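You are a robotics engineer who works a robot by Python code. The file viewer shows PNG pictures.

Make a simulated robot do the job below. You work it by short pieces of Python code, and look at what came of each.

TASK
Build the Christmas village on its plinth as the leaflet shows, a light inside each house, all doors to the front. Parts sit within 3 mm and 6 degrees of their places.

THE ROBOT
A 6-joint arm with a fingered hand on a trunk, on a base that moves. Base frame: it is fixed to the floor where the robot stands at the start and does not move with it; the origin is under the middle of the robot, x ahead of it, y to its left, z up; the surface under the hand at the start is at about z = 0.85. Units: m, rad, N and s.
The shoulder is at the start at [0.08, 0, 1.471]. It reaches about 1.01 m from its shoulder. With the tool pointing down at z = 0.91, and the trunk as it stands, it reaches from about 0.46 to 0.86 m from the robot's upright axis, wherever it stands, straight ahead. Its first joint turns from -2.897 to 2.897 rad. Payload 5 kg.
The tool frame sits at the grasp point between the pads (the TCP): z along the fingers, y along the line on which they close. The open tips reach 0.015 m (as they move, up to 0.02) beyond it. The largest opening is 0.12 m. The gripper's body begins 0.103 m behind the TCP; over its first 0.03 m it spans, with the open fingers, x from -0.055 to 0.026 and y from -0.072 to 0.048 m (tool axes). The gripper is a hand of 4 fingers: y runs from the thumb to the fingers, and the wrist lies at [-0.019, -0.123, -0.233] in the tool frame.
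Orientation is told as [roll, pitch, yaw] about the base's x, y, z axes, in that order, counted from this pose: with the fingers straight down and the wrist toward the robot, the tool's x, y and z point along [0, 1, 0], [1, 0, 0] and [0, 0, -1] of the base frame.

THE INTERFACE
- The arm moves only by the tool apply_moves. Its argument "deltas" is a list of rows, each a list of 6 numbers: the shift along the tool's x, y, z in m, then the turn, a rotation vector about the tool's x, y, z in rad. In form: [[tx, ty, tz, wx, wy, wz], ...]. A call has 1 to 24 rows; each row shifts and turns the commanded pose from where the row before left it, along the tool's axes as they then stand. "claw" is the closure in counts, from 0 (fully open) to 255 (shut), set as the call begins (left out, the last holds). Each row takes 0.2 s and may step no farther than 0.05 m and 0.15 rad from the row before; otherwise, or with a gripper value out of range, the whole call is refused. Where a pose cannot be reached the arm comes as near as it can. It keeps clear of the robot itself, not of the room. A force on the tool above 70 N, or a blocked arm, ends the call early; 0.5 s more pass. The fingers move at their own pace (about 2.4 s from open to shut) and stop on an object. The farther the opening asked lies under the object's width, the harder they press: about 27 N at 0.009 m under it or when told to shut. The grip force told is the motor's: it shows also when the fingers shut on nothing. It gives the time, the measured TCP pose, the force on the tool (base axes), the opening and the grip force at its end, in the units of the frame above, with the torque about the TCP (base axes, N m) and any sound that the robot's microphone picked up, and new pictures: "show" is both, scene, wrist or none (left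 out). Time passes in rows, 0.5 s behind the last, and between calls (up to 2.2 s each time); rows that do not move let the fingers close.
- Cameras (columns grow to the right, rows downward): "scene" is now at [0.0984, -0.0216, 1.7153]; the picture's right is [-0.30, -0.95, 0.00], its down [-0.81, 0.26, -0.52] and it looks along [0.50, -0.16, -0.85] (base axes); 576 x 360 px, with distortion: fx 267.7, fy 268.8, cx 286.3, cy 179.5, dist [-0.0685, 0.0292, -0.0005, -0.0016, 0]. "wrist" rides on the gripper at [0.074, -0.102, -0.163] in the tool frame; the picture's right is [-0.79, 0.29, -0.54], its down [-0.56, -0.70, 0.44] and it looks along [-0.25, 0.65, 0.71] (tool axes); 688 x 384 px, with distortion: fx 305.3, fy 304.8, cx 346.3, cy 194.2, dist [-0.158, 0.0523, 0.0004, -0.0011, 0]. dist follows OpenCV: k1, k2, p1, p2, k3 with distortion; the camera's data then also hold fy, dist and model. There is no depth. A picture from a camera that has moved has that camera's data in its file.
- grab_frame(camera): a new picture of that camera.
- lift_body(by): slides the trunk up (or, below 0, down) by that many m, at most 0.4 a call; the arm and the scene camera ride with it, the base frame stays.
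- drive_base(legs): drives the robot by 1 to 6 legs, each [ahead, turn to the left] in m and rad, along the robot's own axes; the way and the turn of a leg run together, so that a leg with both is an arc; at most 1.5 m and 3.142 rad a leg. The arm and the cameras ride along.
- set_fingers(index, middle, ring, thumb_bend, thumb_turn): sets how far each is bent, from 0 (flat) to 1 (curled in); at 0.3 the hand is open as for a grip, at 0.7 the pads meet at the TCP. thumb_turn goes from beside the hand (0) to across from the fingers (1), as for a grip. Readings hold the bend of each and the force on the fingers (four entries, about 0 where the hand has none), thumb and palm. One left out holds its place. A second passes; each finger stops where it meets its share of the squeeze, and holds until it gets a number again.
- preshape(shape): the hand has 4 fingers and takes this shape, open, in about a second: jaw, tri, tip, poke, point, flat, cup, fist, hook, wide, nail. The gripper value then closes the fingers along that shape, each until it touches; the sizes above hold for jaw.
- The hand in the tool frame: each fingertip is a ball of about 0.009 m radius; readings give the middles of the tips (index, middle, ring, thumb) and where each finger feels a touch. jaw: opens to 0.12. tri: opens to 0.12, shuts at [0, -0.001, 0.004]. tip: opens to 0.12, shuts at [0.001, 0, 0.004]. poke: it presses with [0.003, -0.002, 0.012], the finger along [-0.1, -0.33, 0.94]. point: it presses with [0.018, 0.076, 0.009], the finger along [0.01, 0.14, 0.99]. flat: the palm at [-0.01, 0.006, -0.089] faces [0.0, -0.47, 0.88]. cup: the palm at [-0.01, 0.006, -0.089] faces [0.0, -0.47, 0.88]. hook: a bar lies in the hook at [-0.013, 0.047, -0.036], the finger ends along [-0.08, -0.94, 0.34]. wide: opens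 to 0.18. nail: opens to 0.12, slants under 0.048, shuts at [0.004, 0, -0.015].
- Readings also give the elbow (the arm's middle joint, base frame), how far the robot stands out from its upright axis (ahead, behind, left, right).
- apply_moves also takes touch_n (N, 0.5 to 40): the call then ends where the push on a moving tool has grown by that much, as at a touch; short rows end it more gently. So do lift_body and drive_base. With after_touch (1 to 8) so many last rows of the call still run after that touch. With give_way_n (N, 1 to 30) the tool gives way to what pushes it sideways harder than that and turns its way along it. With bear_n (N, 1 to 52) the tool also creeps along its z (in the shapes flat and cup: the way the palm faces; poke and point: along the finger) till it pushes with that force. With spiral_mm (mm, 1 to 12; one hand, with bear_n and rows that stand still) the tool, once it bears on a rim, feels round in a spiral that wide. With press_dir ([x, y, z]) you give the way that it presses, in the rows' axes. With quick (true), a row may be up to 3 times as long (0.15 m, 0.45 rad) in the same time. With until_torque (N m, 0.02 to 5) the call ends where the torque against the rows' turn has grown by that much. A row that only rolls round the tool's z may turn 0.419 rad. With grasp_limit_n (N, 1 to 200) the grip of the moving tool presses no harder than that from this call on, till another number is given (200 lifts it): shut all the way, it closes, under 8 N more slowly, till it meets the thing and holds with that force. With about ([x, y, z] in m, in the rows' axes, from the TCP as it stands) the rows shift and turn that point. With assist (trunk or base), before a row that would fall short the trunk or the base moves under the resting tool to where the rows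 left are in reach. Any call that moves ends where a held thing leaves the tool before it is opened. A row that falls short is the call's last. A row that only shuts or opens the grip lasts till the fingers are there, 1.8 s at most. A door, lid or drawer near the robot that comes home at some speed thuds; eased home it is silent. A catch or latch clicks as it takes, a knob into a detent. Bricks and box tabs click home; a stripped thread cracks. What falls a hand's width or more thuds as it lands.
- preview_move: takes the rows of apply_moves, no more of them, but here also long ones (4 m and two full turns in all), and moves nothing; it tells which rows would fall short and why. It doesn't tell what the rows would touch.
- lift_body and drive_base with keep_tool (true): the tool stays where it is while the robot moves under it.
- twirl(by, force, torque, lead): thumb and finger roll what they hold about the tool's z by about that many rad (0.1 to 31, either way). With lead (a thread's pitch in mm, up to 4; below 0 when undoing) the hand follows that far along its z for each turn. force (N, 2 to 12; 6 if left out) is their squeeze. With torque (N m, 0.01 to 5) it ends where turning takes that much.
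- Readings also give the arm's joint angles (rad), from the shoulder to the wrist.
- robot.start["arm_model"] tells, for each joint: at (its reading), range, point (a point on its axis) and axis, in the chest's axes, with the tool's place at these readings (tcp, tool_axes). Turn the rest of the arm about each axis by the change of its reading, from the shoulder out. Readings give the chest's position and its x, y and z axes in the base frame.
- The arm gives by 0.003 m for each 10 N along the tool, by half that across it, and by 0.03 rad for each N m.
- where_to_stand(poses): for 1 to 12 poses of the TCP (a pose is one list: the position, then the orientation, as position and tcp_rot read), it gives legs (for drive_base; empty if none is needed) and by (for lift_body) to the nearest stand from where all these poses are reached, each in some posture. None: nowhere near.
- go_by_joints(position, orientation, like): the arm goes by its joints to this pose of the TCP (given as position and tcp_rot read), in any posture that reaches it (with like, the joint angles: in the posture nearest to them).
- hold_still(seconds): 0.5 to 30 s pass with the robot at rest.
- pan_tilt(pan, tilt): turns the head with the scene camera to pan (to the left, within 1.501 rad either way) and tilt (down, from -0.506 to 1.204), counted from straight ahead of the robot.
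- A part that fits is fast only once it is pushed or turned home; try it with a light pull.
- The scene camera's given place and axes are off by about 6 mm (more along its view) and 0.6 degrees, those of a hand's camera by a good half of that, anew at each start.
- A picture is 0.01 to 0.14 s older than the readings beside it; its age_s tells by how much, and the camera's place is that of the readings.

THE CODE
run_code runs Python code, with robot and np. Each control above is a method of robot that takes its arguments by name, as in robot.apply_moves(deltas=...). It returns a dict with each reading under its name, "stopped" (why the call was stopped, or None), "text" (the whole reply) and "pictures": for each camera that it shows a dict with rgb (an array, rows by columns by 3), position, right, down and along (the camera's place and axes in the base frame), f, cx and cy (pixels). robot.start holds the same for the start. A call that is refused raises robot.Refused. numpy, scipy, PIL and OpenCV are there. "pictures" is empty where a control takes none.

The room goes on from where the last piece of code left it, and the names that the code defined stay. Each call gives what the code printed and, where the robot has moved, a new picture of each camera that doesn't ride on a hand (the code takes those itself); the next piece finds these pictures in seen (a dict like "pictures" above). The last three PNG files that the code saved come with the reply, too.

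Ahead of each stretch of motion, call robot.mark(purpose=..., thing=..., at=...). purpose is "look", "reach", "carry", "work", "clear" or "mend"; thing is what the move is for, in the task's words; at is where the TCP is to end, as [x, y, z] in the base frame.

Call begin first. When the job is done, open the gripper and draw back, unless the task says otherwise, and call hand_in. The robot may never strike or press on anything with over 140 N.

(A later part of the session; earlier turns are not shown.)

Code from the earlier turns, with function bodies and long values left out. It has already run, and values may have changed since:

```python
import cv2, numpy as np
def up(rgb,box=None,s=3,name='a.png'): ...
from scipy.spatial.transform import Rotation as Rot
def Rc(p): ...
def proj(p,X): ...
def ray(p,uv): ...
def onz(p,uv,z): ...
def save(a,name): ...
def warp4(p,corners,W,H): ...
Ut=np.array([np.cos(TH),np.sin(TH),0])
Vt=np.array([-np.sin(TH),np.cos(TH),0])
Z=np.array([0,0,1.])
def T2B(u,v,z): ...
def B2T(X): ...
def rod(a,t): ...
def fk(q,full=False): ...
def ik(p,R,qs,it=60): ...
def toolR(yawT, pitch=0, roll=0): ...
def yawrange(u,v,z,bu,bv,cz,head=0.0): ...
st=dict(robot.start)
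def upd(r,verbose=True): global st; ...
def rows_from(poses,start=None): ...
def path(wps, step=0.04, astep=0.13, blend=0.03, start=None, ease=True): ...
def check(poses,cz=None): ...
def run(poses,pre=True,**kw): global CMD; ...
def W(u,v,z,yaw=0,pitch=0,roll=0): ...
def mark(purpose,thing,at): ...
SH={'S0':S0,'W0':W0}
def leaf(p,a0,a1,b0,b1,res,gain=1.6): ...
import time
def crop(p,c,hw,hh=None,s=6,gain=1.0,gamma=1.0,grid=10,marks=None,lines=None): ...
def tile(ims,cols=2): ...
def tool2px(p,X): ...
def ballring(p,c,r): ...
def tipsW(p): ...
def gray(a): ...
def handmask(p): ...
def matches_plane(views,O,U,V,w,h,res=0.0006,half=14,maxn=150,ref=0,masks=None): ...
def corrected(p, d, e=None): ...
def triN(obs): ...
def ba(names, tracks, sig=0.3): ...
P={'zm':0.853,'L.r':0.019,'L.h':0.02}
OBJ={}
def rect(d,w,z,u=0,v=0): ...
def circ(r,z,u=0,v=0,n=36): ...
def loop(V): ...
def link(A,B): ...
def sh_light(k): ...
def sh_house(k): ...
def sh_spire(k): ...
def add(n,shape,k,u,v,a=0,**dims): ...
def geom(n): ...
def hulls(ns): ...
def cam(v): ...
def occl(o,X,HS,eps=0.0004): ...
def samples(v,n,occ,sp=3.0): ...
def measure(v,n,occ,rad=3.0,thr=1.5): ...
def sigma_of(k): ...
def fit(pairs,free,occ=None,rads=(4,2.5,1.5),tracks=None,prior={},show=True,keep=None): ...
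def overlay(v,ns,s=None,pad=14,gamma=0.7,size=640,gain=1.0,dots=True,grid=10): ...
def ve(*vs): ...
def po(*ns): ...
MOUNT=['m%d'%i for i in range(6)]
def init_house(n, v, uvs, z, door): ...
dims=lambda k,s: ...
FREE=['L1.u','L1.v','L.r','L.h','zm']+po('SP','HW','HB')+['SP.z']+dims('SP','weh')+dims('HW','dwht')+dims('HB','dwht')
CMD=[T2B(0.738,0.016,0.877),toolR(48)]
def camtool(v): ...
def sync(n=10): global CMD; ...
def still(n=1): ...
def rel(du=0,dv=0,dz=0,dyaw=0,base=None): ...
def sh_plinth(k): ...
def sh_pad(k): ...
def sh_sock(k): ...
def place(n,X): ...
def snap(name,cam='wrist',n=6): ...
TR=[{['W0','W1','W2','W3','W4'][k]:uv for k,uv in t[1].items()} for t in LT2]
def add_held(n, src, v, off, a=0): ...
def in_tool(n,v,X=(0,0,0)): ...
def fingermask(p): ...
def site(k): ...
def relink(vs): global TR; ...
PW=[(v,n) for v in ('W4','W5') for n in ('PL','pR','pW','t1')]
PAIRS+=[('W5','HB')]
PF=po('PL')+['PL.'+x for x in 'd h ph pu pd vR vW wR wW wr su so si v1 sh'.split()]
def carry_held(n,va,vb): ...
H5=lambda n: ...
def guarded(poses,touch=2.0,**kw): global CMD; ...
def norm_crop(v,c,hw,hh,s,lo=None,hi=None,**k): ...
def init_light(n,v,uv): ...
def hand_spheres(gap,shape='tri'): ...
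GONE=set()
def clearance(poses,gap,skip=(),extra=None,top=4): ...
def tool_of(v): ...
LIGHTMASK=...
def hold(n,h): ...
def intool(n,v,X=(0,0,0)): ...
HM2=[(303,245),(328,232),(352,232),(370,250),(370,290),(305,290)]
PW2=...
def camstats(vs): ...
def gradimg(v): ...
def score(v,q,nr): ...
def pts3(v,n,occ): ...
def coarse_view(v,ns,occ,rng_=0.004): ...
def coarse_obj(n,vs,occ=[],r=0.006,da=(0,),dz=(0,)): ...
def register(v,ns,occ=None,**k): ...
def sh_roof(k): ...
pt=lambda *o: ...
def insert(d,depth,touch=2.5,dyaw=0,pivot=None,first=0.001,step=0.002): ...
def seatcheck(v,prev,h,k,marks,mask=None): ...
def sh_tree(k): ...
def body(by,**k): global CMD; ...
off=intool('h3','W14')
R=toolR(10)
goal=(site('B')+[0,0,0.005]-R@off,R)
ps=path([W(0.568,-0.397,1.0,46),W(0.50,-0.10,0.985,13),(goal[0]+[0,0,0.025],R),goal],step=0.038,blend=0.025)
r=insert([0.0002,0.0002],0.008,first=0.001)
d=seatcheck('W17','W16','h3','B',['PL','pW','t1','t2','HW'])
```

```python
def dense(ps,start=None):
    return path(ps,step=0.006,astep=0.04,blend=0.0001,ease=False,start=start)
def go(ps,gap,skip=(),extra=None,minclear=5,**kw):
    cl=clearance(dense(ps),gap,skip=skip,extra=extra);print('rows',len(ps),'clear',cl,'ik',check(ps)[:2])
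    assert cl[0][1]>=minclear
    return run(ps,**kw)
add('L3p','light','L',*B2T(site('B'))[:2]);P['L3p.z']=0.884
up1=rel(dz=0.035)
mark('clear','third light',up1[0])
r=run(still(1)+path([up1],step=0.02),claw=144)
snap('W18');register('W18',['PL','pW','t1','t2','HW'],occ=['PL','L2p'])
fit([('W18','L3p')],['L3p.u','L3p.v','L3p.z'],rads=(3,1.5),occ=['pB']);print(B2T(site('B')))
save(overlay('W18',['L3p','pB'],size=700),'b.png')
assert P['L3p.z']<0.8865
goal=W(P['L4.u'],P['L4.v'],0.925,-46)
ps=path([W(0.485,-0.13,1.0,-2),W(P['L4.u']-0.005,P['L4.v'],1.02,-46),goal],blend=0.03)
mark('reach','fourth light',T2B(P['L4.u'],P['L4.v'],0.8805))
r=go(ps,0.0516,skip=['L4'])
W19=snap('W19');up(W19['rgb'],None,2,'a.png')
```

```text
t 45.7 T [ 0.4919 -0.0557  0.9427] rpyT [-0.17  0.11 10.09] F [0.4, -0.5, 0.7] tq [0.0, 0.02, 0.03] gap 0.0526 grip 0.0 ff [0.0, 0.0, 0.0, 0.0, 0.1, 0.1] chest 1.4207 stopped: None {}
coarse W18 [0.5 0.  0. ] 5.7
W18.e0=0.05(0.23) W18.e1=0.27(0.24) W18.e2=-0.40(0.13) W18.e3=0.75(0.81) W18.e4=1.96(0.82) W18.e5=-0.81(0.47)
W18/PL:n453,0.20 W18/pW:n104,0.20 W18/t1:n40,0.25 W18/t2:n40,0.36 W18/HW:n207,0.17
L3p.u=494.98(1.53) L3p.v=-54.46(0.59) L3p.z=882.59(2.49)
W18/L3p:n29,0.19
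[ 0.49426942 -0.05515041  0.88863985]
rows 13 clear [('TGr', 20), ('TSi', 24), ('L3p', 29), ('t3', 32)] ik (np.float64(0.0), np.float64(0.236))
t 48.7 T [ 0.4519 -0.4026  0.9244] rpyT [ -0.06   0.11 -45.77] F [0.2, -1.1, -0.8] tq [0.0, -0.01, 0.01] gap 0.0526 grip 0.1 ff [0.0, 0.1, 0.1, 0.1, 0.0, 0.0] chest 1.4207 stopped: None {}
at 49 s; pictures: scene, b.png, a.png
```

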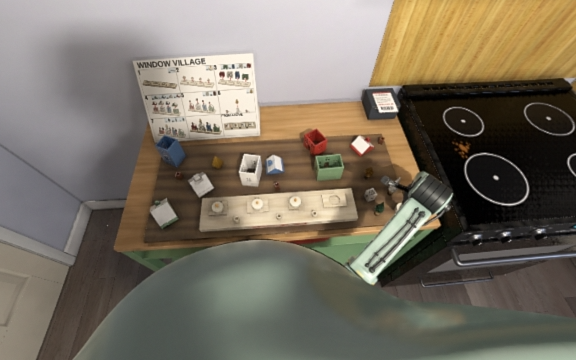

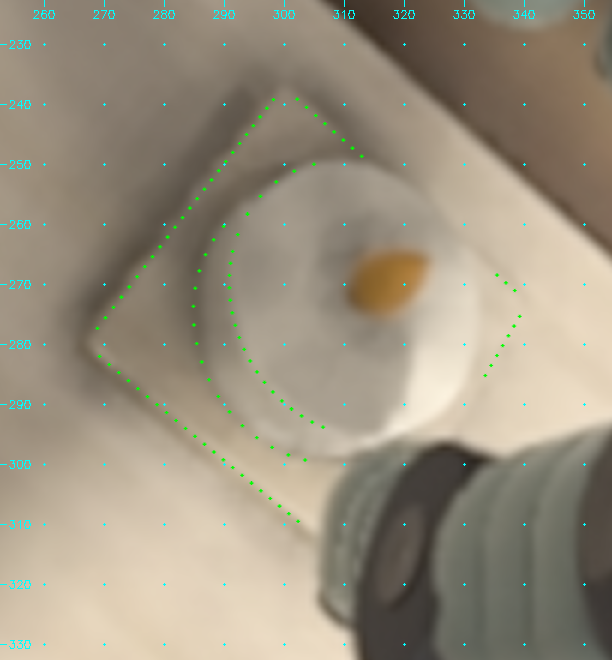

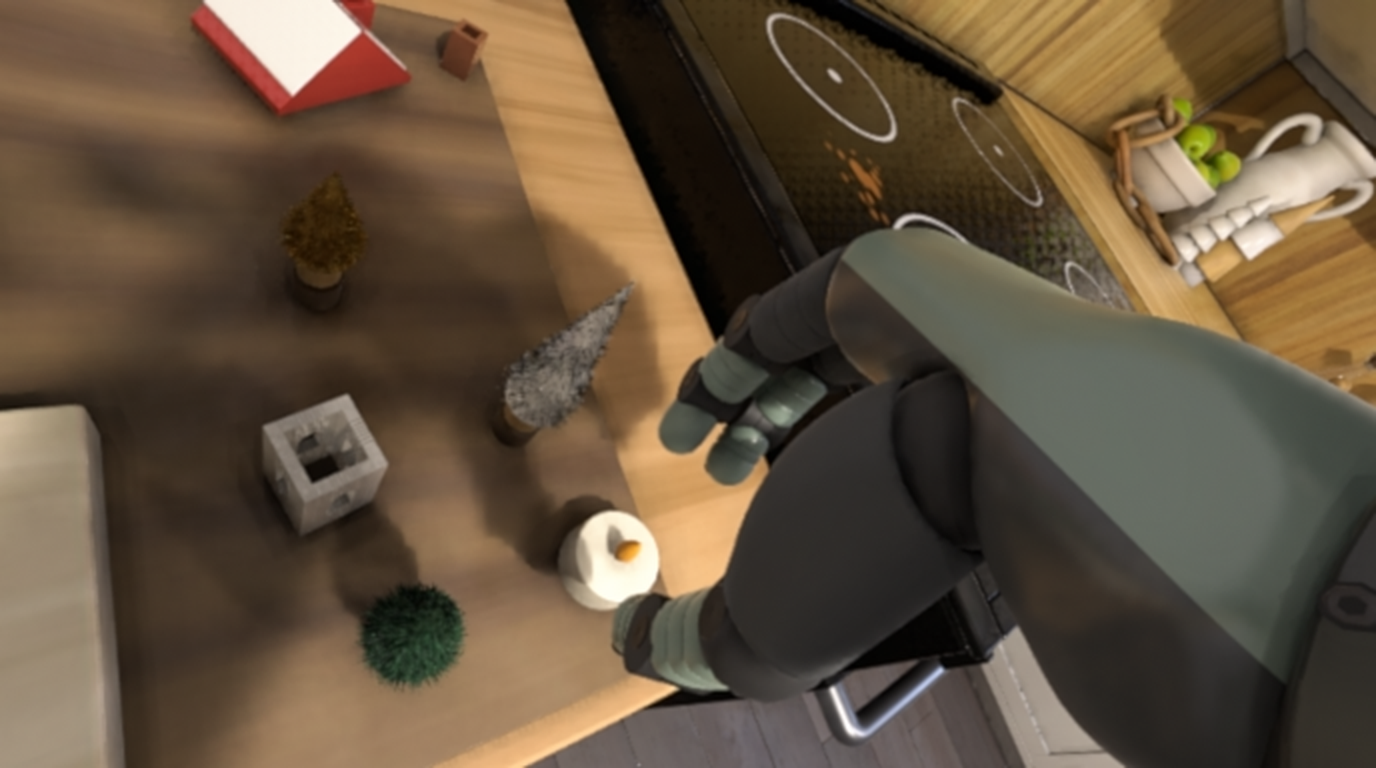

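```python
register('W19',['PL','BF','L4'])
tp,tR=tool_of('W19');err=B2T(tp-CMD[0]);print('tool error',err*1000)
print('silver tip',pt(('W12',(264.5,255)),('W13',(302.5,223)),('W19',(317,141))),'gold',pt(('W12',(303,180)),('W14',(362.5,120.5)),('W19',(168,86.5))),'green',pt(('W12',(108.5,179)),('W14',(107,70)),('W13',(104,125))))
g=W(P['L4.u']-0.7*err[0],P['L4.v']-0.7*err[1],0.8808,-46)
r=guarded(path([g],step=0.005,ease=False),3)
assert not r['stopped']
r=run(still(1),claw=255,grasp_limit_n=8);print(r['fingertips'],r.get('touch'))
assert 0.022<r['finger_gap']<0.036
W20=snap('W20');register('W20',['PL','BF']);W20['ownmask']=LIGHTMASK
up(W20['rgb'],None,2,'a.png');save(overlay('W20',['L4'],size=700),'b.png')
```

```text
coarse W19 [-0.5 -2.   1. ] 5.07
W19.e0=0.23(0.28) W19.e1=-1.72(0.28) W19.e2=0.14(0.24) W19.e3=0.55(1.14) W19.e4=-0.21(1.14) W19.e5=2.73(1.15)
W19/PL:n116,0.11 W19/BF:n111,0.22 W19/L4:n41,0.22
tool error [ 0.11641848 -0.78161853  2.02941842]
silver tip ([0.5164, -0.3854, 0.9687], np.float64(1.2)) gold ([0.5857, -0.3201, 0.9293], np.float64(0.7)) green ([0.4468, -0.3186, 0.9439], np.float64(0.2))
t 51.0 T [ 0.4498 -0.4017  0.8808] rpyT [  0.06   0.06 -45.83] F [-0.1, 0.2, 0.2] tq [0.03, -0.03, -0.01] gap 0.0526 grip 0.1 ff [0.1, 0.0, 0.0, 0.0, 0.0, 0.0] chest 1.4207 stopped: None {}
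[[0.0102, 0.035, 0.0047], [-0.0111, 0.0349, 0.0038], [-0.0332, -0.0079, -0.0659], [0.0004, -0.0354, 0.0031]] None
t 52.5 T [ 0.4498 -0.402   0.8812] rpyT [  0.06   0.06 -45.83] F [-0.2, -0.3, -0.2] tq [0.02, 0.0, 0.02] gap 0.028 grip 5.5 ff [1.4, 0.4, 0.0, 0.1, 1.8, 0.0] chest 1.4207 stopped: None {}
[[0.0123, 0.0223, 0.0049], [-0.0119, 0.0213, 0.0053], [-0.0332, -0.0079, -0.0659], [0.0003, -0.0272, 0.0044]] [[0.0089, 0.015, 0.0044], [-0.0073, 0.015, 0.0052], None, [0.0003, -0.0181, 0.0036]]
coarse W20 [ 2.  -2.5 -2. ] 4.7
W20.e0=1.55(0.22) W20.e1=-2.25(0.23) W20.e2=-1.79(0.22) W20.e3=0.42(1.09) W20.e4=0.65(1.13) W20.e5=2.47(1.17)
W20/PL:n149,0.13 W20/BF:n144,0.20
at 52 s; pictures: scene, a.png, b.png
```

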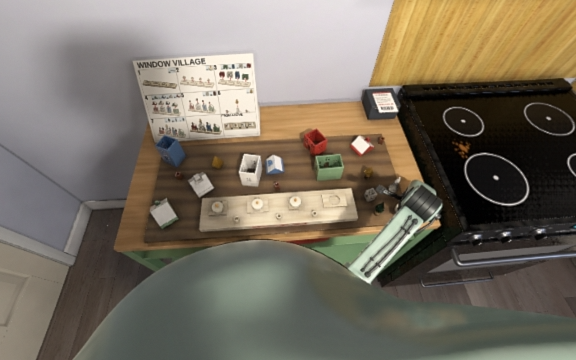

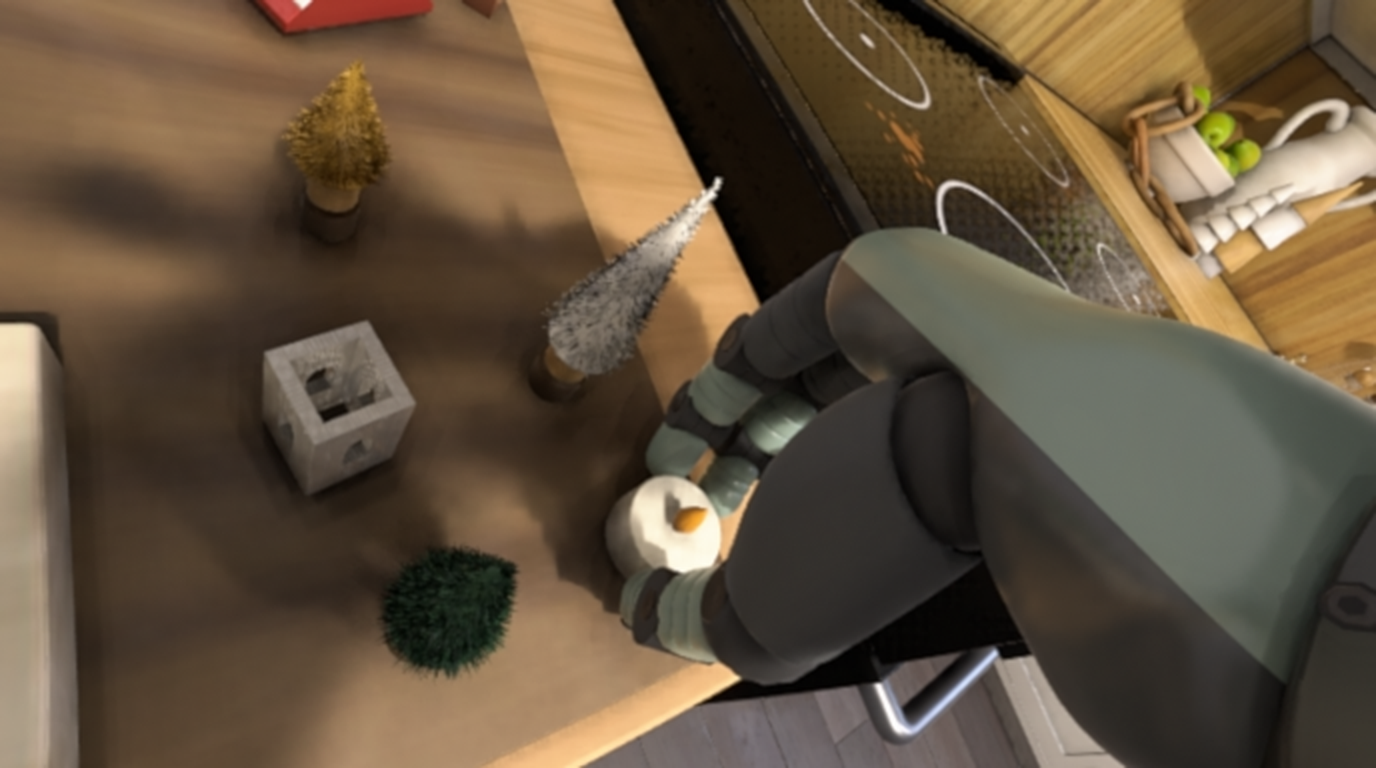

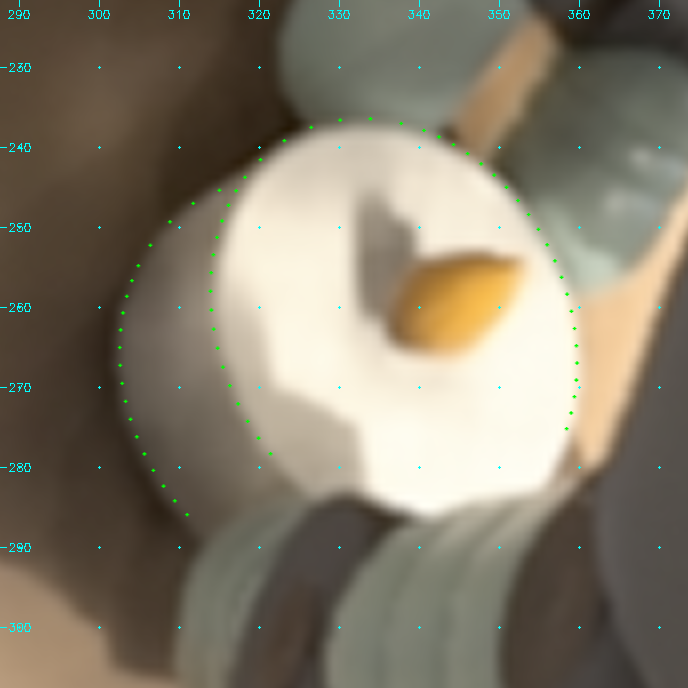

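```python
def fit(pairs,free,occ=None,rads=(4,2.5,1.5),tracks=None,prior={},show=True,brief=False):
    occ=occ if occ is not None else [n for n in OBJ if n not in GONE and n[0]!='h']
    for v,n in pairs: cam(v)
    sc=np.array([1. if k.split('.')[-1] in('a','tx','ty') else 0.001 for k in free])
    pri=[prior.get(k) or sigma_of(k) or (P[k],10*s_) for k,s_ in zip(free,sc)];pm=np.array([a for a,b in pri]);ps_=np.array([b for a,b in pri])
    for rad in rads:
        M=[]
        for v,n in pairs:
            o=occ(v) if callable(occ) else occ
            m=measure(v,n,list(o) if n in o else list(o)+[n],rad)
            if m is not None and len(m['I']): M.append(m)
        vs=sorted(set(m['v'] for m in M)|set(k for t in (tracks or []) for k in t));ns=sorted(set(m['n'] for m in M))
        if tracks:
            ob=[(j,k,uv) for j,t in enumerate(tracks) for k,uv in t.items()];J=np.array([o[0] for o in ob]);VI=np.array([vs.index(o[1]) for o in ob])
            dc=np.array([Rc(SH[k])@ray(SH[k],uv)[0] for j,k,uv in ob]);tv=set(o[1] for o in ob)
        def blk(m,c,E): return ((proj(c,E[m['I'],0]*(1-m['T'])+E[m['I'],1]*m['T'])-m['m'])*m['nr']).sum(1)
        def trk(cs):
            O=np.array([cs[k]['position'] for k in vs])[VI];Rr=np.array([Rc(cs[k]) for k in vs])[VI]
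            d=np.einsum('ni,nij->nj',dc,Rr);Mm=np.eye(3)-d[:,:,None]*d[:,None,:]
            A=np.zeros((len(tracks),3,3));b=np.zeros((len(tracks),3));np.add.at(A,J,Mm);np.add.at(b,J,np.einsum('nij,nj->ni',Mm,O))
            X=np.linalg.solve(A+1e-9*np.eye(3),b[...,None])[...,0];c=np.einsum('nij,nj->ni',Rr,X[J]-O)
            return (c[:,:2]/c[:,2:]-dc[:,:2]/dc[:,2:]).ravel()*305
        for it in range(6):
            cs={v:cam(v) for v in vs};G={n:geom(n)[0] for n in ns}
            rs=[blk(m,cs[m['v']],G[m['n']]) for m in M]+([trk(cs)] if tracks else []);ix=np.r_[0,np.cumsum([len(r) for r in rs])];r0=np.concatenate(rs)
            if it in(0,2,4):
                Jm=np.zeros((len(r0),len(free)))
                for j,k in enumerate(free):
                    P[k]+=sc[j]*0.01
                    if sigma_of(k): dv=[k.split('.')[0]] if '.' in k else vs;c2={**cs,**{v:cam(v) for v in dv if v in cs}};G2=G;dn=[]
                    else: G2={n:geom(n)[0] for n in ns};dn=[n for n in ns if not np.array_equal(G2[n],G[n])];dv=[];c2=cs
                    for b,m in enumerate(M):
                        if m['v'] in dv or m['n'] in dn: Jm[ix[b]:ix[b+1],j]=(blk(m,c2[m['v']],G2[m['n']])-rs[b])/0.01
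                    if tracks and tv&set(dv): Jm[ix[-2]:,j]=(trk(c2)-rs[-1])/0.01
                    P[k]-=sc[j]*0.01
            sg=max(0.5,rad/2.5*(1-it/5))
            w=np.concatenate([(m['w']*0.5/0.5)**2/(1+(r/sg)**2) for m,r in zip(M,rs)]+([1/0.25**2/(1+(rs[-1]/0.5)**2)] if tracks else []))
            x=np.array([P[k] for k in free]);Hh=(Jm*w[:,None]).T@Jm+np.diag((sc/ps_)**2);g=Jm.T@(w*r0)+(x-pm)/ps_**2*sc
            dx=-np.linalg.solve(Hh,g)
            for k,y in zip(free,x+dx*sc): P[k]=y
    sd=np.sqrt(np.diag(np.linalg.inv(Hh)))
    if show:
        print(' '.join('%s=%.2f(%.2f)'%(k,P[k]/c,e) for k,c,e in zip(free,sc,sd) if show==2 or not(k[-2]=='e' and k[-1].isdigit())))
        print(' '.join('%s/%s:n%d,%.2f'%(m['v'],m['n'],len(m['I']),np.median(np.abs(r))) for m,r in zip(M,rs) if not brief or np.median(np.abs(r))>0.3))
    return M
for v in ('W9','W10','W15','W16','W17'): SH[v]['ownmask']=[LIGHTMASK[0],HM2]
WV=['W%d'%i for i in range(21)]
TRV=['W0','W1','W2','W3','W4','W5','W6','W7','W9','W10','W11'];relink(TRV)
ALL=PAIRS+PW+[p for p in PW2]+[(v,n) for v in('W10','W11') for n in('PL','pR','pB','t1','SP','HW')]+[(v,n) for v in('W12','W13','W14') for n in('PL','pG','HG','BF','L4','HR')]+[('W12','t3'),('W12','pB'),('W7','HG'),('W8','HG')]+[(v,n) for v in('W15','W16','W17','W18') for n in('PL','pW','t1','t2','t3','pG','HW')]+[('W19','PL'),('W19','BF'),('W19','L4'),('W20','PL'),('W20','BF')]
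ALL=[p for p in ALL if p!=('W7','L2')]
FREE2=FREE+PF+['PL.'+x for x in 'v2 v3 vB wB vG wG w'.split()]+po('HG','HR','BF')+dims('HG','dwh')+dims('HR','dwh')+dims('BF','dwht')+['L4.u','L4.v']
def occv(v):
    i=int(v[1:]);return ['HW','HB','SP','PL','HG','HR']+(['L1p'] if i>=7 else [])+(['L2p'] if i>=11 else [])+(['TGr','TSi'] if 12<=i<=14 else [])
t0=time.time();fit(ALL,FREE2+MOUNT+ve(*WV),rads=(2,1.3),tracks=TR,prior={'zm':(0.862,0.0005)},occ=occv,brief=True);print(time.time()-t0)
m=camstats([v for v in WV if 'cmd' in SH[v]])
```

```text
tracks 281 {'W0': 95, 'W1': 169, 'W2': 139, 'W3': 77, 'W4': 166, 'W5': 167, 'W6': 165, 'W7': 24, 'W9': 74, 'W10': 70, 'W11': 100}
L1.u=738.59(0.43) L1.v=16.05(0.41) L.r=17.96(0.05) L.h=16.83(0.29) zm=862.04(0.49) SP.u=679.82(0.43) SP.v=209.57(0.41) SP.a=-28.25(0.43) HW.u=621.57(0.37) HW.v=85.83(0.37) HW.a=-102.19(0.06) HB.u=722.90(0.49) HB.v=372.93(0.47) HB.a=-118.27(0.16) SP.z=868.43(0.56) SP.w=30.22(0.20) SP.e=9.04(0.26) SP.h=49.26(0.58) HW.d=56.32(0.07) HW.w=75.99(0.09) HW.h=77.22(0.10) HW.t=4.18(0.03) HB.d=55.76(0.21) HB.w=55.87(0.14) HB.h=95.06(0.27) HB.t=4.06(0.10) PL.u=481.50(0.36) PL.v=1.83(0.35) PL.a=-0.24(0.04) PL.d=110.44(0.10) PL.h=19.26(0.10) PL.ph=7.37(0.12) PL.pu=11.60(0.07) PL.pd=46.84(0.08) PL.vR=192.54(0.16) PL.vW=65.59(0.13) PL.wR=57.09(0.14) PL.wW=66.68(0.12) PL.wr=18.51(0.04) PL.su=-33.44(0.08) PL.so=8.49(0.04) PL.si=4.37(0.05) PL.v1=131.36(0.15) PL.sh=15.19(0.16) PL.v2=-0.40(0.15) PL.v3=-112.20(0.19) PL.vB=-56.52(0.20) PL.wB=46.81(0.31) PL.vG=-183.08(0.18) PL.wG=77.04(0.24) PL.w=499.66(0.32) HG.u=614.75(0.40) HG.v=-180.71(0.39) HG.a=-178.25(0.18) HR.u=732.46(0.74) HR.v=-152.31(0.70) HR.a=-60.55(0.30) BF.u=504.91(0.38) BF.v=-306.84(0.38) BF.a=16.02(0.26) HG.d=56.06(0.19) HG.w=86.46(0.31) HG.h=69.31(0.17) HR.d=55.67(0.30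) HR.w=64.39(0.84) HR.h=59.34(0.32) BF.d=26.35(0.10) BF.w=26.40(0.09) BF.h=36.99(0.18) BF.t=4.28(0.07) L4.u=449.84(0.42) L4.v=-401.29(0.42) m0=0.19(0.42) m1=-0.48(0.40) m2=2.26(0.47) m3=2.06(0.62) m4=5.07(0.60) m5=-1.09(0.59)
W1/SP:n83,0.31 W5/t1:n19,0.33 W9/pW:n46,0.36 W17/t3:n32,0.31
9.136252164840698
W1 [ 0.073  -0.1    -0.1624  0.0741 -0.1012 -0.1607  0.6125 -0.8331 -2.4518] [ 0.4 -0.4  0.4 -0.8 -1.8  0.3]
W2 [ 0.0741 -0.1007 -0.1637  0.0751 -0.1007 -0.1619  0.6106 -0.8474 -2.4507] [-0.8  0.5  1.   0.1 -0.  -1.3]
W4 [ 0.074  -0.103  -0.1616  0.0742 -0.1015 -0.1634  0.6091 -0.843  -2.4505] [-0.9  0.2 -0.7  0.6 -0.3 -0.2]
W5 [ 0.0732 -0.1009 -0.1618  0.0747 -0.1014 -0.163   0.6115 -0.8429 -2.4498] [-0.4 -0.1  0.3 -1.3  1.1  2.2]
W6 [ 0.0729 -0.1014 -0.1626  0.0731 -0.1015 -0.1631  0.6099 -0.845  -2.4506] [-0.3  0.4 -0.1 -0.8  0.4  1.9]
W7 [ 0.0729 -0.1005 -0.1622  0.0728 -0.1004 -0.1623  0.6126 -0.8418 -2.454 ] [ 1.1 -0.8  0.7 -0.8 -1.8 -0.6]
W8 [ 0.0739 -0.1007 -0.162   0.0737 -0.1011 -0.1629  0.6153 -0.8421 -2.4524] [ 0.1 -0.7 -1.7  0.9 -0.4  1.1]
W9 [ 0.074  -0.1009 -0.1626  0.0732 -0.1011 -0.1625  0.619  -0.8421 -2.4507] [-0.4 -0.2 -0.3  1.1 -0.6 -0.5]
W10 [ 0.0732 -0.101  -0.1625  0.0727 -0.1012 -0.1625  0.6164 -0.8439 -2.4509] [ 0.8  0.5  0.7 -1.7  0.3 -0.8]
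W11 [ 0.0732 -0.1015 -0.1609  0.0718 -0.1013 -0.1616  0.6181 -0.8455 -2.4501] [ 0.   0.7  1.   0.2  1.5 -0.7]
W12 [ 0.073  -0.1023 -0.1619  0.073  -0.1017 -0.1628  0.6116 -0.8479 -2.4473] [-0.8  0.1  0.6  1.2  0.9 -0.4]
W13 [ 0.0731 -0.1008 -0.1628  0.0731 -0.102  -0.1623  0.6123 -0.8425 -2.4501] [ 0.9 -0.4 -0.8  1.2  0.8 -0.8]
W14 [ 0.0733 -0.1012 -0.1627  0.074  -0.1004 -0.1623  0.6128 -0.8417 -2.4498] [ 0.1  0.5 -0.5 -1.6 -0.3  0.1]
W15 [ 0.0719 -0.0978 -0.1626  0.0741 -0.1008 -0.1636  0.6146 -0.8373 -2.4499] [ 0.2 -0.2 -0.2  0.1  0.3 -0.9]
W16 [ 0.0719 -0.0993 -0.1617  0.0715 -0.1    -0.1639  0.6145 -0.8411 -2.4478] [-0.4 -0.5  0.7  0.6 -0.3  1.6]
W17 [ 0.0726 -0.0998 -0.1624  0.0732 -0.101  -0.1625  0.6147 -0.8419 -2.4485] [-0.2 -0.3  0.1  1.6 -0.3 -0.3]
W18 [ 0.0724 -0.1015 -0.1633  0.0736 -0.1009 -0.1613  0.6169 -0.8407 -2.4479] [-0.1  0.6 -0.3  0.2  0.9 -0.5]
W19 [ 0.0722 -0.1017 -0.1636  0.072  -0.1019 -0.1641  0.6126 -0.8418 -2.4492] [-0.1 -0.1  0.3 -0.1  0.3  0.5]
W20 [ 0.0718 -0.1017 -0.1639  0.0733 -0.1003 -0.1633  0.6131 -0.8447 -2.4494] [ 1.  -0.4 -1.3 -0.   0.7  1. ]
[ 0.073  -0.1009 -0.1625  0.0733 -0.1011 -0.1626  0.6136 -0.8424 -2.4501] [0.0007 0.0011 0.0007 0.0009 0.0005 0.0009 0.0026 0.0032 0.0016]
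at 52 s; pictures: none, as the robot has not moved
```

```python
CT=np.array([0.0732,-0.1011,-0.1625]);CR=Rot.from_rotvec([0.6136,-0.8424,-2.4501]).as_matrix()
for n,k in (('L1p','R'),('L2p','W'),('L3p','B')): P[n+'.u'],P[n+'.v'],_=B2T(site(k));P[n+'.z']=0.8835
for n,o in (('TSi',[('W12',(264.5,255)),('W13',(302.5,223)),('W19',(317,141)),('W20',(360,88.5))]),('TGo',[('W12',(303,180)),('W14',(362.5,120.5)),('W19',(168,86.5)),('W20',(179.5,29.5))]),('TGr',[('W12',(108.5,179)),('W14',(107,70)),('W13',(104,125)),('W20',(257,281))])):
    X,e=pt(*o);print(n,X,e);P[n+'.u'],P[n+'.v']=X[:2];P[n+'.h']=X[2]-P['zm']
r=run(still(1));print(r['fingertips'],r.get('touch'))
snap('W21');register('W21',['PL','BF']);SH['W21']['ownmask']=LIGHTMASK
fit([('W21','L4')],['L4.u','L4.v'],rads=(3,1.5),occ=[])
hold('L4','h4');off=intool('h4','W21');print(off)
R=toolR(0);goal=(site('G')+[0,0,0.005]-R@off,R)
ps=path([W(0.447,-0.402,1.0,-46),W(0.465,-0.30,1.0,-28),W(0.492,-0.19,0.98,-3),(goal[0]+[0,0,0.025],R),goal],step=0.038,blend=0.02)
mark('carry','fourth light',goal[0]-[0,0,0.008])
r=go(ps,0.03,skip=['pG','PL'],extra=[[0,0,0.008,0.02]]);print(r['fingertips'])
d=seatcheck('W22','W21','h4','G',['PL','pB','t2','t3','HW']);up(SH['W22']['rgb'],None,2,'b.png');print(B2T(tool_of('W22')[0]-CMD[0])*1000,B2T(np.array(st['position'])-CMD[0])*1000)
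```

```text
TSi [0.5151, -0.3839, 0.9681] 1.0
TGo [0.5841, -0.3188, 0.9292] 0.8
TGr [0.4451, -0.318, 0.9447] 0.5
t 53.2 T [ 0.4498 -0.4017  0.8812] rpyT [  0.06   0.06 -45.83] F [0.2, 1.2, 0.8] tq [0.02, 0.02, 0.0] gap 0.0266 grip 6.4 ff [4.2, 1.8, 0.0, 0.1, 6.0, 0.1] chest 1.4207 stopped: None {}
[[0.0104, 0.0221, 0.005], [-0.0119, 0.0213, 0.0053], [-0.0341, -0.0079, -0.0727], [-0.0015, -0.0246, 0.002]] [[0.009, 0.0157, 0.0061], [-0.0074, 0.015, 0.0056], None, [0.0007, -0.0168, 0.0034]]
coarse W21 [ 1.  -0.5 -1. ] 4.68
W21.e0=0.91(0.20) W21.e1=-0.25(0.23) W21.e2=-1.12(0.22) W21.e3=0.14(1.09) W21.e4=0.64(1.11) W21.e5=0.83(1.17)
W21/PL:n148,0.13 W21/BF:n146,0.21
L4.u=449.89(0.24) L4.v=-401.26(0.20)
W21/L4:n37,0.19
[ 0.00058926 -0.00132785  0.02017253]
rows 12 clear [('TGr', 9), ('TSi', 20), ('HG', 40), ('t3', 43)] ik (np.float64(0.0), np.float64(0.293))
t 56.1 T [ 0.494  -0.1837  0.9138] rpyT [0.06 0.23 0.18] F [0.0, -0.3, 0.1] tq [0.02, -0.01, 0.0] gap 0.0261 grip 7.9 ff [5.6, 2.6, 0.0, 0.0, 7.9, 0.0] chest 1.4207 stopped: None {}
[[0.0104, 0.0221, 0.005], [-0.0124, 0.0215, 0.004], [-0.033, -0.0049, -0.0783], [-0.0004, -0.0245, 0.0041]]
coarse W22 [-0.5  0.   1. ] 4.68
W22.e0=-0.06(0.26) W22.e1=0.11(0.21) W22.e2=0.74(0.26) W22.e3=0.00(0.92) W22.e4=0.32(1.17) W22.e5=1.79(0.86)
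W22/PL:n12,1.18 W22/pB:n116,0.24 W22/t2:n28,0.29 W22/t3:n38,0.17 W22/HW:n56,0.12
h4.u=492.81(0.41) h4.v=-183.23(0.29) h4.z=894.56(0.39) h4.tx=-0.11(0.81) h4.ty=0.37(0.92)
W22/h4:n35,0.29
well minus light [-0.49  1.94 -5.88]
[ 0.64287913 -1.77332109  0.89390032] [ 0.35253015 -1.79223931 -0.05019856]
at 56 s; pictures: scene, a.png, b.png
```

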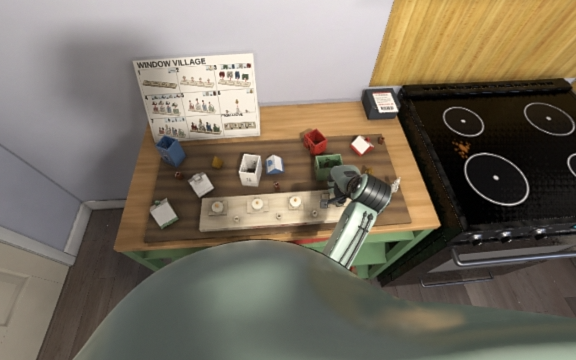

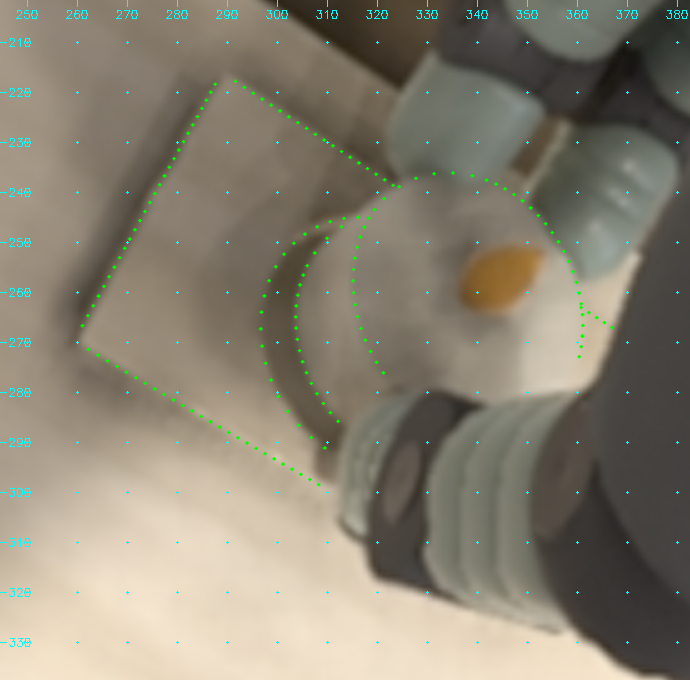

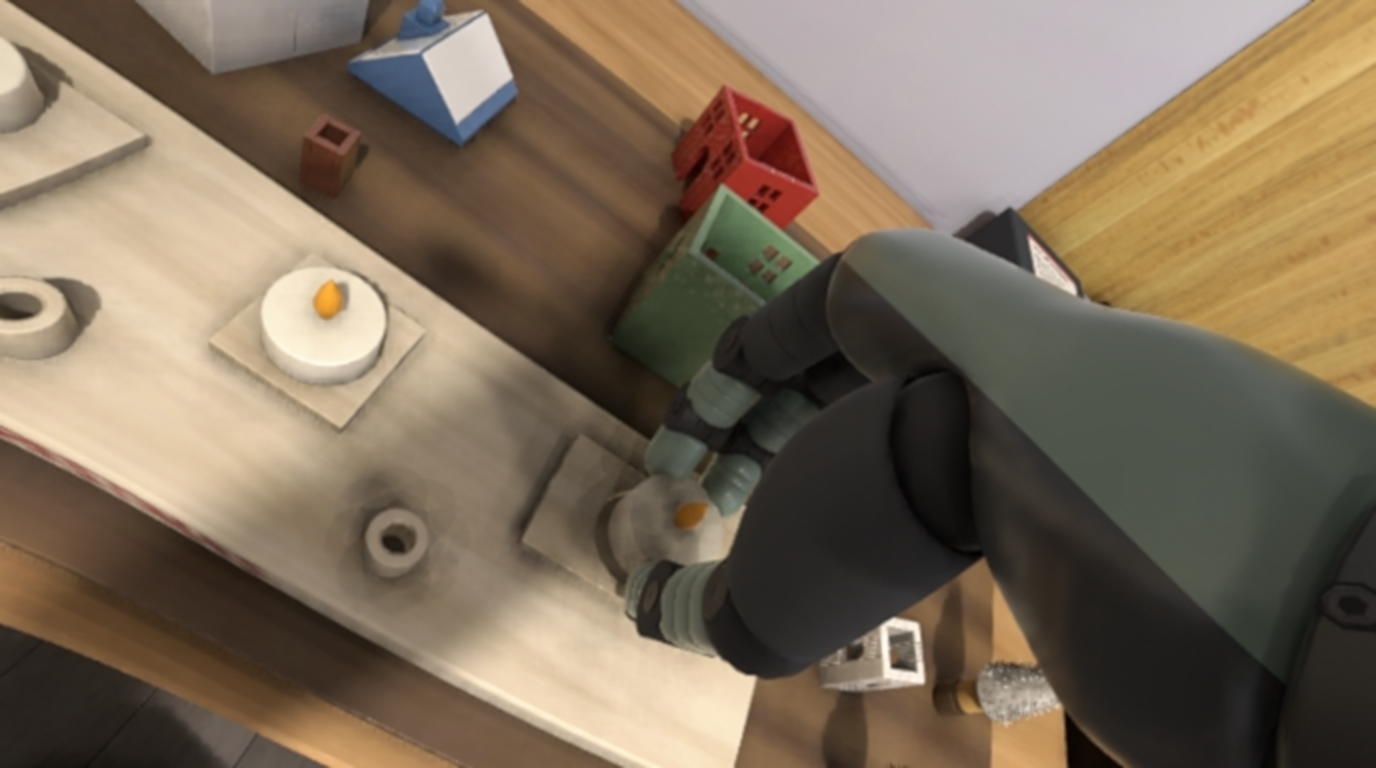

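```python
def sh_plinth(k):
    A,B=rect(P['PL.d'],P['PL.w'],0),rect(P['PL.d'],P['PL.w'],P['PL.h']);E=np.concatenate(loop(A)+loop(B)+link(A,B));O=[]
    for e in E:
        n=5 if abs(e[1,1]-e[0,1])>0.3 else 1
        O+=[[e[0]+(e[1]-e[0])*i/n,e[0]+(e[1]-e[0])*(i+1)/n] for i in range(n)]
    return [np.array(O)],[np.r_[A,B]]
def seatfit(v,prev,h,k,marks):
    p=SH[v];p['ownmask']=[LIGHTMASK[0],[(300,245),(328,232),(352,232),(370,250),(370,290),(305,290)]];fit([(v,n) for n in marks],ve(v),rads=(2,1.3),occ=['PL','L3p'],show=2)
    p['ownmask']=LIGHTMASK;carry_held(h,prev,v)
    fit([(v,h)],H5(h),rads=(2,1.3),occ=[],prior={h+'.z':(P[h+'.z'],0.0004),h+'.tx':(P[h+'.tx'],1),h+'.ty':(P[h+'.ty'],1)})
    d=B2T(site(k)-place(h,np.zeros(3)));print('well minus light',np.round(d*1000,2));return d
d=seatfit('W22','W21','h4','G',['PL','pB','pG','t2','t3','HW','BF'])
r=insert(d*[1,0.9,1],0.013,first=0.001)
d=seatcheck('W23','W22','h4','G',['PL','pB','t2','t3','HW','BF'])
```

```text
W22.e0=-0.23(0.21) W22.e1=0.08(0.19) W22.e2=1.00(0.12) W22.e3=-0.51(0.77) W22.e4=0.37(0.90) W22.e5=2.72(0.42)
W22/PL:n395,0.10 W22/pB:n103,0.21 W22/pG:n55,0.25 W22/t2:n28,0.25 W22/t3:n38,0.15 W22/HW:n56,0.18 W22/BF:n50,0.21
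Traceback (most recent call last):
  File "code52", line 13, in <module>
    d=seatfit('W22','W21','h4','G',['PL','pB','pG','t2','t3','HW','BF'])
  File "code52", line 11, in seatfit
    fit([(v,h)],H5(h),rads=(2,1.3),occ=[],prior={h+'.z':(P[h+'.z'],0.0004),h+'.tx':(P[h+'.tx'],1),h+'.ty':(P[h+'.ty'],1)})
    ~~~^^^^^^^^^^^^^^^^^^^^^^^^^^^^^^^^^^^^^^^^^^^^^^^^^^^^^^^^^^^^^^^^^^^^^^^^^^^^^^^^^^^^^^^^^^^^^^^^^^^^^^^^^^^^^^^^^^^
  File "code50", line 26, in fit
    rs=[blk(m,cs[m['v']],G[m['n']]) for m in M]+([trk(cs)] if tracks else []);ix=np.r_[0,np.cumsum([len(r) for r in rs])];r0=np.concatenate(rs)
                                                                                                                             ~~~~~~~~~~~~~~^^^^
ValueError: need at least one array to concatenate
at 56 s; pictures: none, as the robot has not moved
```

```python
REL={}
def keep_rel(h,v):
    c=cam(v);o=place(h,np.zeros(3));REL[h]=(Rc(c)@np.array([place(h,e)-o for e in np.eye(3)]).T,Rc(c)@(o-c['position']))
def put_rel(h,v):
    c=cam(v);M=np.array([Ut,Vt,Z])@Rc(c).T@REL[h][0];X=c['position']+Rc(c).T@REL[h][1]
    ang=np.arctan2(M[1,0]-M[0,1],M[0,0]+M[1,1]);tv=Rot.from_matrix(Rot.from_euler('z',-ang).as_matrix()@M).as_rotvec()
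    P[h+'.u'],P[h+'.v'],P[h+'.z']=B2T(X);P[h+'.a']=np.degrees(ang);P[h+'.tx'],P[h+'.ty']=np.degrees(tv[:2])
def lightfit(v,h,k):
    SH[v]['ownmask']=LIGHTMASK;put_rel(h,v)
    fit([(v,h)],H5(h),rads=(2,1.3),occ=[],prior={h+'.z':(P[h+'.z'],0.0004),h+'.tx':(P[h+'.tx'],1),h+'.ty':(P[h+'.ty'],1)})
    d=B2T(site(k)-place(h,np.zeros(3)));print('well minus light',np.round(d*1000,2));save(overlay(v,[h,'p'+k],size=700),'a.png');return d
hold('L4','h4');keep_rel('h4','W21')
d=lightfit('W22','h4','G');assert np.abs(d[:2]).max()<0.003
r=insert(d*[1,0.9,1],0.013,first=0.001)
snap('W23')['ownmask']=[LIGHTMASK[0],HM2];register('W23',['PL','pB','t2','t3','HW','BF'],occ=['PL','L3p']);d=lightfit('W23','h4','G')
```

```text
h4.u=492.86(0.41) h4.v=-183.17(0.29) h4.z=894.25(0.39) h4.tx=-0.09(0.81) h4.ty=0.36(0.92)
W22/h4:n35,0.29
well minus light [-0.53  1.87 -5.58]
t 58.0 T [ 0.493  -0.1811  0.9054] rpyT [-0.06  0.11  0.18] F [0.2, -1.5, 0.1] tq [-0.03, 0.0, 0.03] gap 0.0258 grip 7.6 ff [6.5, 2.3, 0.0, 0.0, 7.5, 0.0] chest 1.4207 stopped: stopped in row 7: the force on the tool changed by as much as was asked; the commanded pose now lies on the row's line, as far along as the tool got {}
sync [ 0.4924 -0.1796  0.9053] vs old [-0.77  0.58  4.48] [ 0.01 -0.02 -0.03] rms 0.91
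[[0.0124, 0.022, 0.0055], [-0.0114, 0.0209, 0.0038], [-0.033, -0.0049, -0.0783], [-0.0004, -0.0245, 0.0041]] [[0.0096, 0.0167, 0.0056], [-0.0083, 0.0143, 0.0051], None, [-0.0001, -0.0168, 0.0039]]
coarse W23 [1.  0.5 1. ] 5.88
W23.e0=0.92(0.21) W23.e1=0.59(0.18) W23.e2=0.68(0.11) W23.e3=-0.60(0.77) W23.e4=1.99(0.89) W23.e5=0.03(0.42)
W23/PL:n399,0.11 W23/pB:n104,0.20 W23/t2:n28,0.35 W23/t3:n38,0.13 W23/HW:n48,0.20 W23/BF:n60,0.29
h4.u=491.73(0.44) h4.v=-180.11(0.34) h4.z=885.18(0.39) h4.tx=-0.40(0.83) h4.ty=0.43(0.93)
W23/h4:n35,0.44
well minus light [ 0.59 -1.19  3.5 ]
at 58 s; pictures: scene, a.png
```

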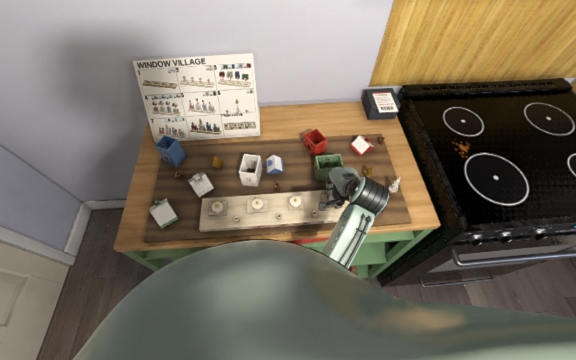

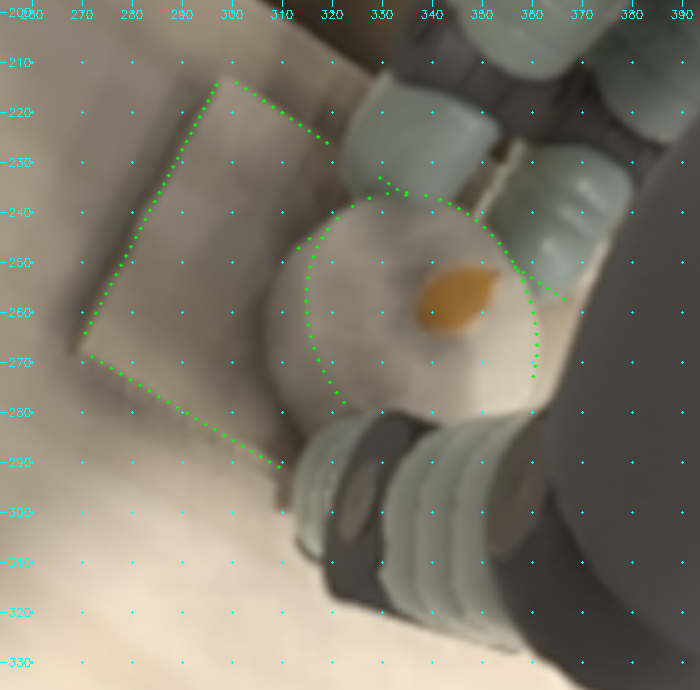

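```python
add('RB','roof','RB',0.6545,0.0063,3.4,d=0.0585,w=0.064,h=0.031,sv=0.0145,sw=0.016,sh=0.027,pw=0.0085,ph=0.008);P['RB.z']=0.870
VB=['W2','W3','W7','W8','W15','W22']
coarse_obj('RB',VB,r=0.003)
fit([(v,'RB') for v in VB],po('RB')+['RB.z','RF.t','RF.f']+['RB.'+x for x in 'd w h sv sw sh pw ph'.split()],rads=(3,2,1.3),occ=[])
add('C1','house','C1',0.5665,0.001,5,d=0.016,w=0.016,h=0.028,t=0.0035)
VC=['W7','W8','W15','W22','W5'];coarse_obj('C1',VC,da=(-10,-5,0,5,10),r=0.006)
fit([(v,'C1') for v in VC],po('C1')+dims('C1','dwht'),rads=(3,2,1.3),occ=[])
save(tile([overlay('W3',['RB']),overlay('W8',['RB']),overlay('W22',['C1']),overlay('W8',['C1'])]),'a.png')
save(tile([crop(SH['W4'],(105,105),75,70,s=5,gamma=0.7),crop(SH['W0'],(130,350),125,35,s=3,gamma=0.7),crop(SH['W9'],(215,50),55,50,s=7,gamma=0.7),crop(SH['W19'],(170,35),80,35,s=4,gamma=0.7)]),'b.png')
print('RG eave',B2T(onz(cam('W4'),[(39,136),(133,165)],0.870)),'ridge',pt(('W4',(62,43)),('W5',(88,48))),pt(('W4',(157,75)),('W0',(95,372))))
print('RW eave',B2T(onz(cam('W4'),[(252.5,165),(310,182),(262,100)],0.870)))
print('RR eave',B2T(onz(cam('W19'),[(95,10),(140,57),(206,39)],0.870)),'C2',B2T(onz(cam('W19'),[(236,16)],0.89)),'C3',B2T(onz(cam('W4'),[(257,64)],0.89)))
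```

```text
coarse RB 5.11 0 [-0.9 -0.6  0. ]
RB.u=653.30(0.06) RB.v=5.72(0.03) RB.a=3.11(0.07) RB.z=871.91(0.21) RF.t=1.23(0.05) RF.f=787.26(2.30) RB.d=58.45(0.10) RB.w=64.29(0.12) RB.h=28.12(0.27) RB.sv=13.84(0.09) RB.sw=16.04(0.13) RB.sh=25.50(0.29) RB.pw=8.91(0.17) RB.ph=8.45(0.35)
W2/RB:n296,0.14 W3/RB:n373,0.17 W7/RB:n217,0.19 W8/RB:n216,0.20 W15/RB:n110,0.20 W22/RB:n113,0.19
coarse C1 3.2 10 [-1.73472348e-15 -6.00000000e-01  0.00000000e+00]
C1.u=567.29(0.09) C1.v=0.96(0.09) C1.a=13.88(0.77) C1.d=15.96(0.15) C1.w=15.92(0.15) C1.h=25.22(0.22) C1.t=3.36(0.10)
W7/C1:n58,0.16 W8/C1:n78,0.16 W15/C1:n37,0.22 W22/C1:n42,0.25 W5/C1:n34,0.34
RG eave [[0.44512809 0.37688069 0.87      ]
 [0.47430857 0.32470708 0.87      ]] ridge ([0.4874, 0.4058, 0.9093], np.float64(0.2)) ([0.5176, 0.3486, 0.9176], np.float64(6.0))
RW eave [[0.54921807 0.26583137 0.87      ]
 [0.58076158 0.2169488  0.87      ]
 [0.61963126 0.31245731 0.87      ]]
RR eave [[ 0.72471953 -0.28505232  0.87      ]
 [ 0.67317757 -0.31436827  0.87      ]
 [ 0.71157543 -0.3792989   0.87      ]] C2 [[ 0.73334155 -0.41062937  0.89      ]] C3 [[0.6334124  0.34098643 0.89      ]]
at 58 s; pictures: a.png, b.png
```

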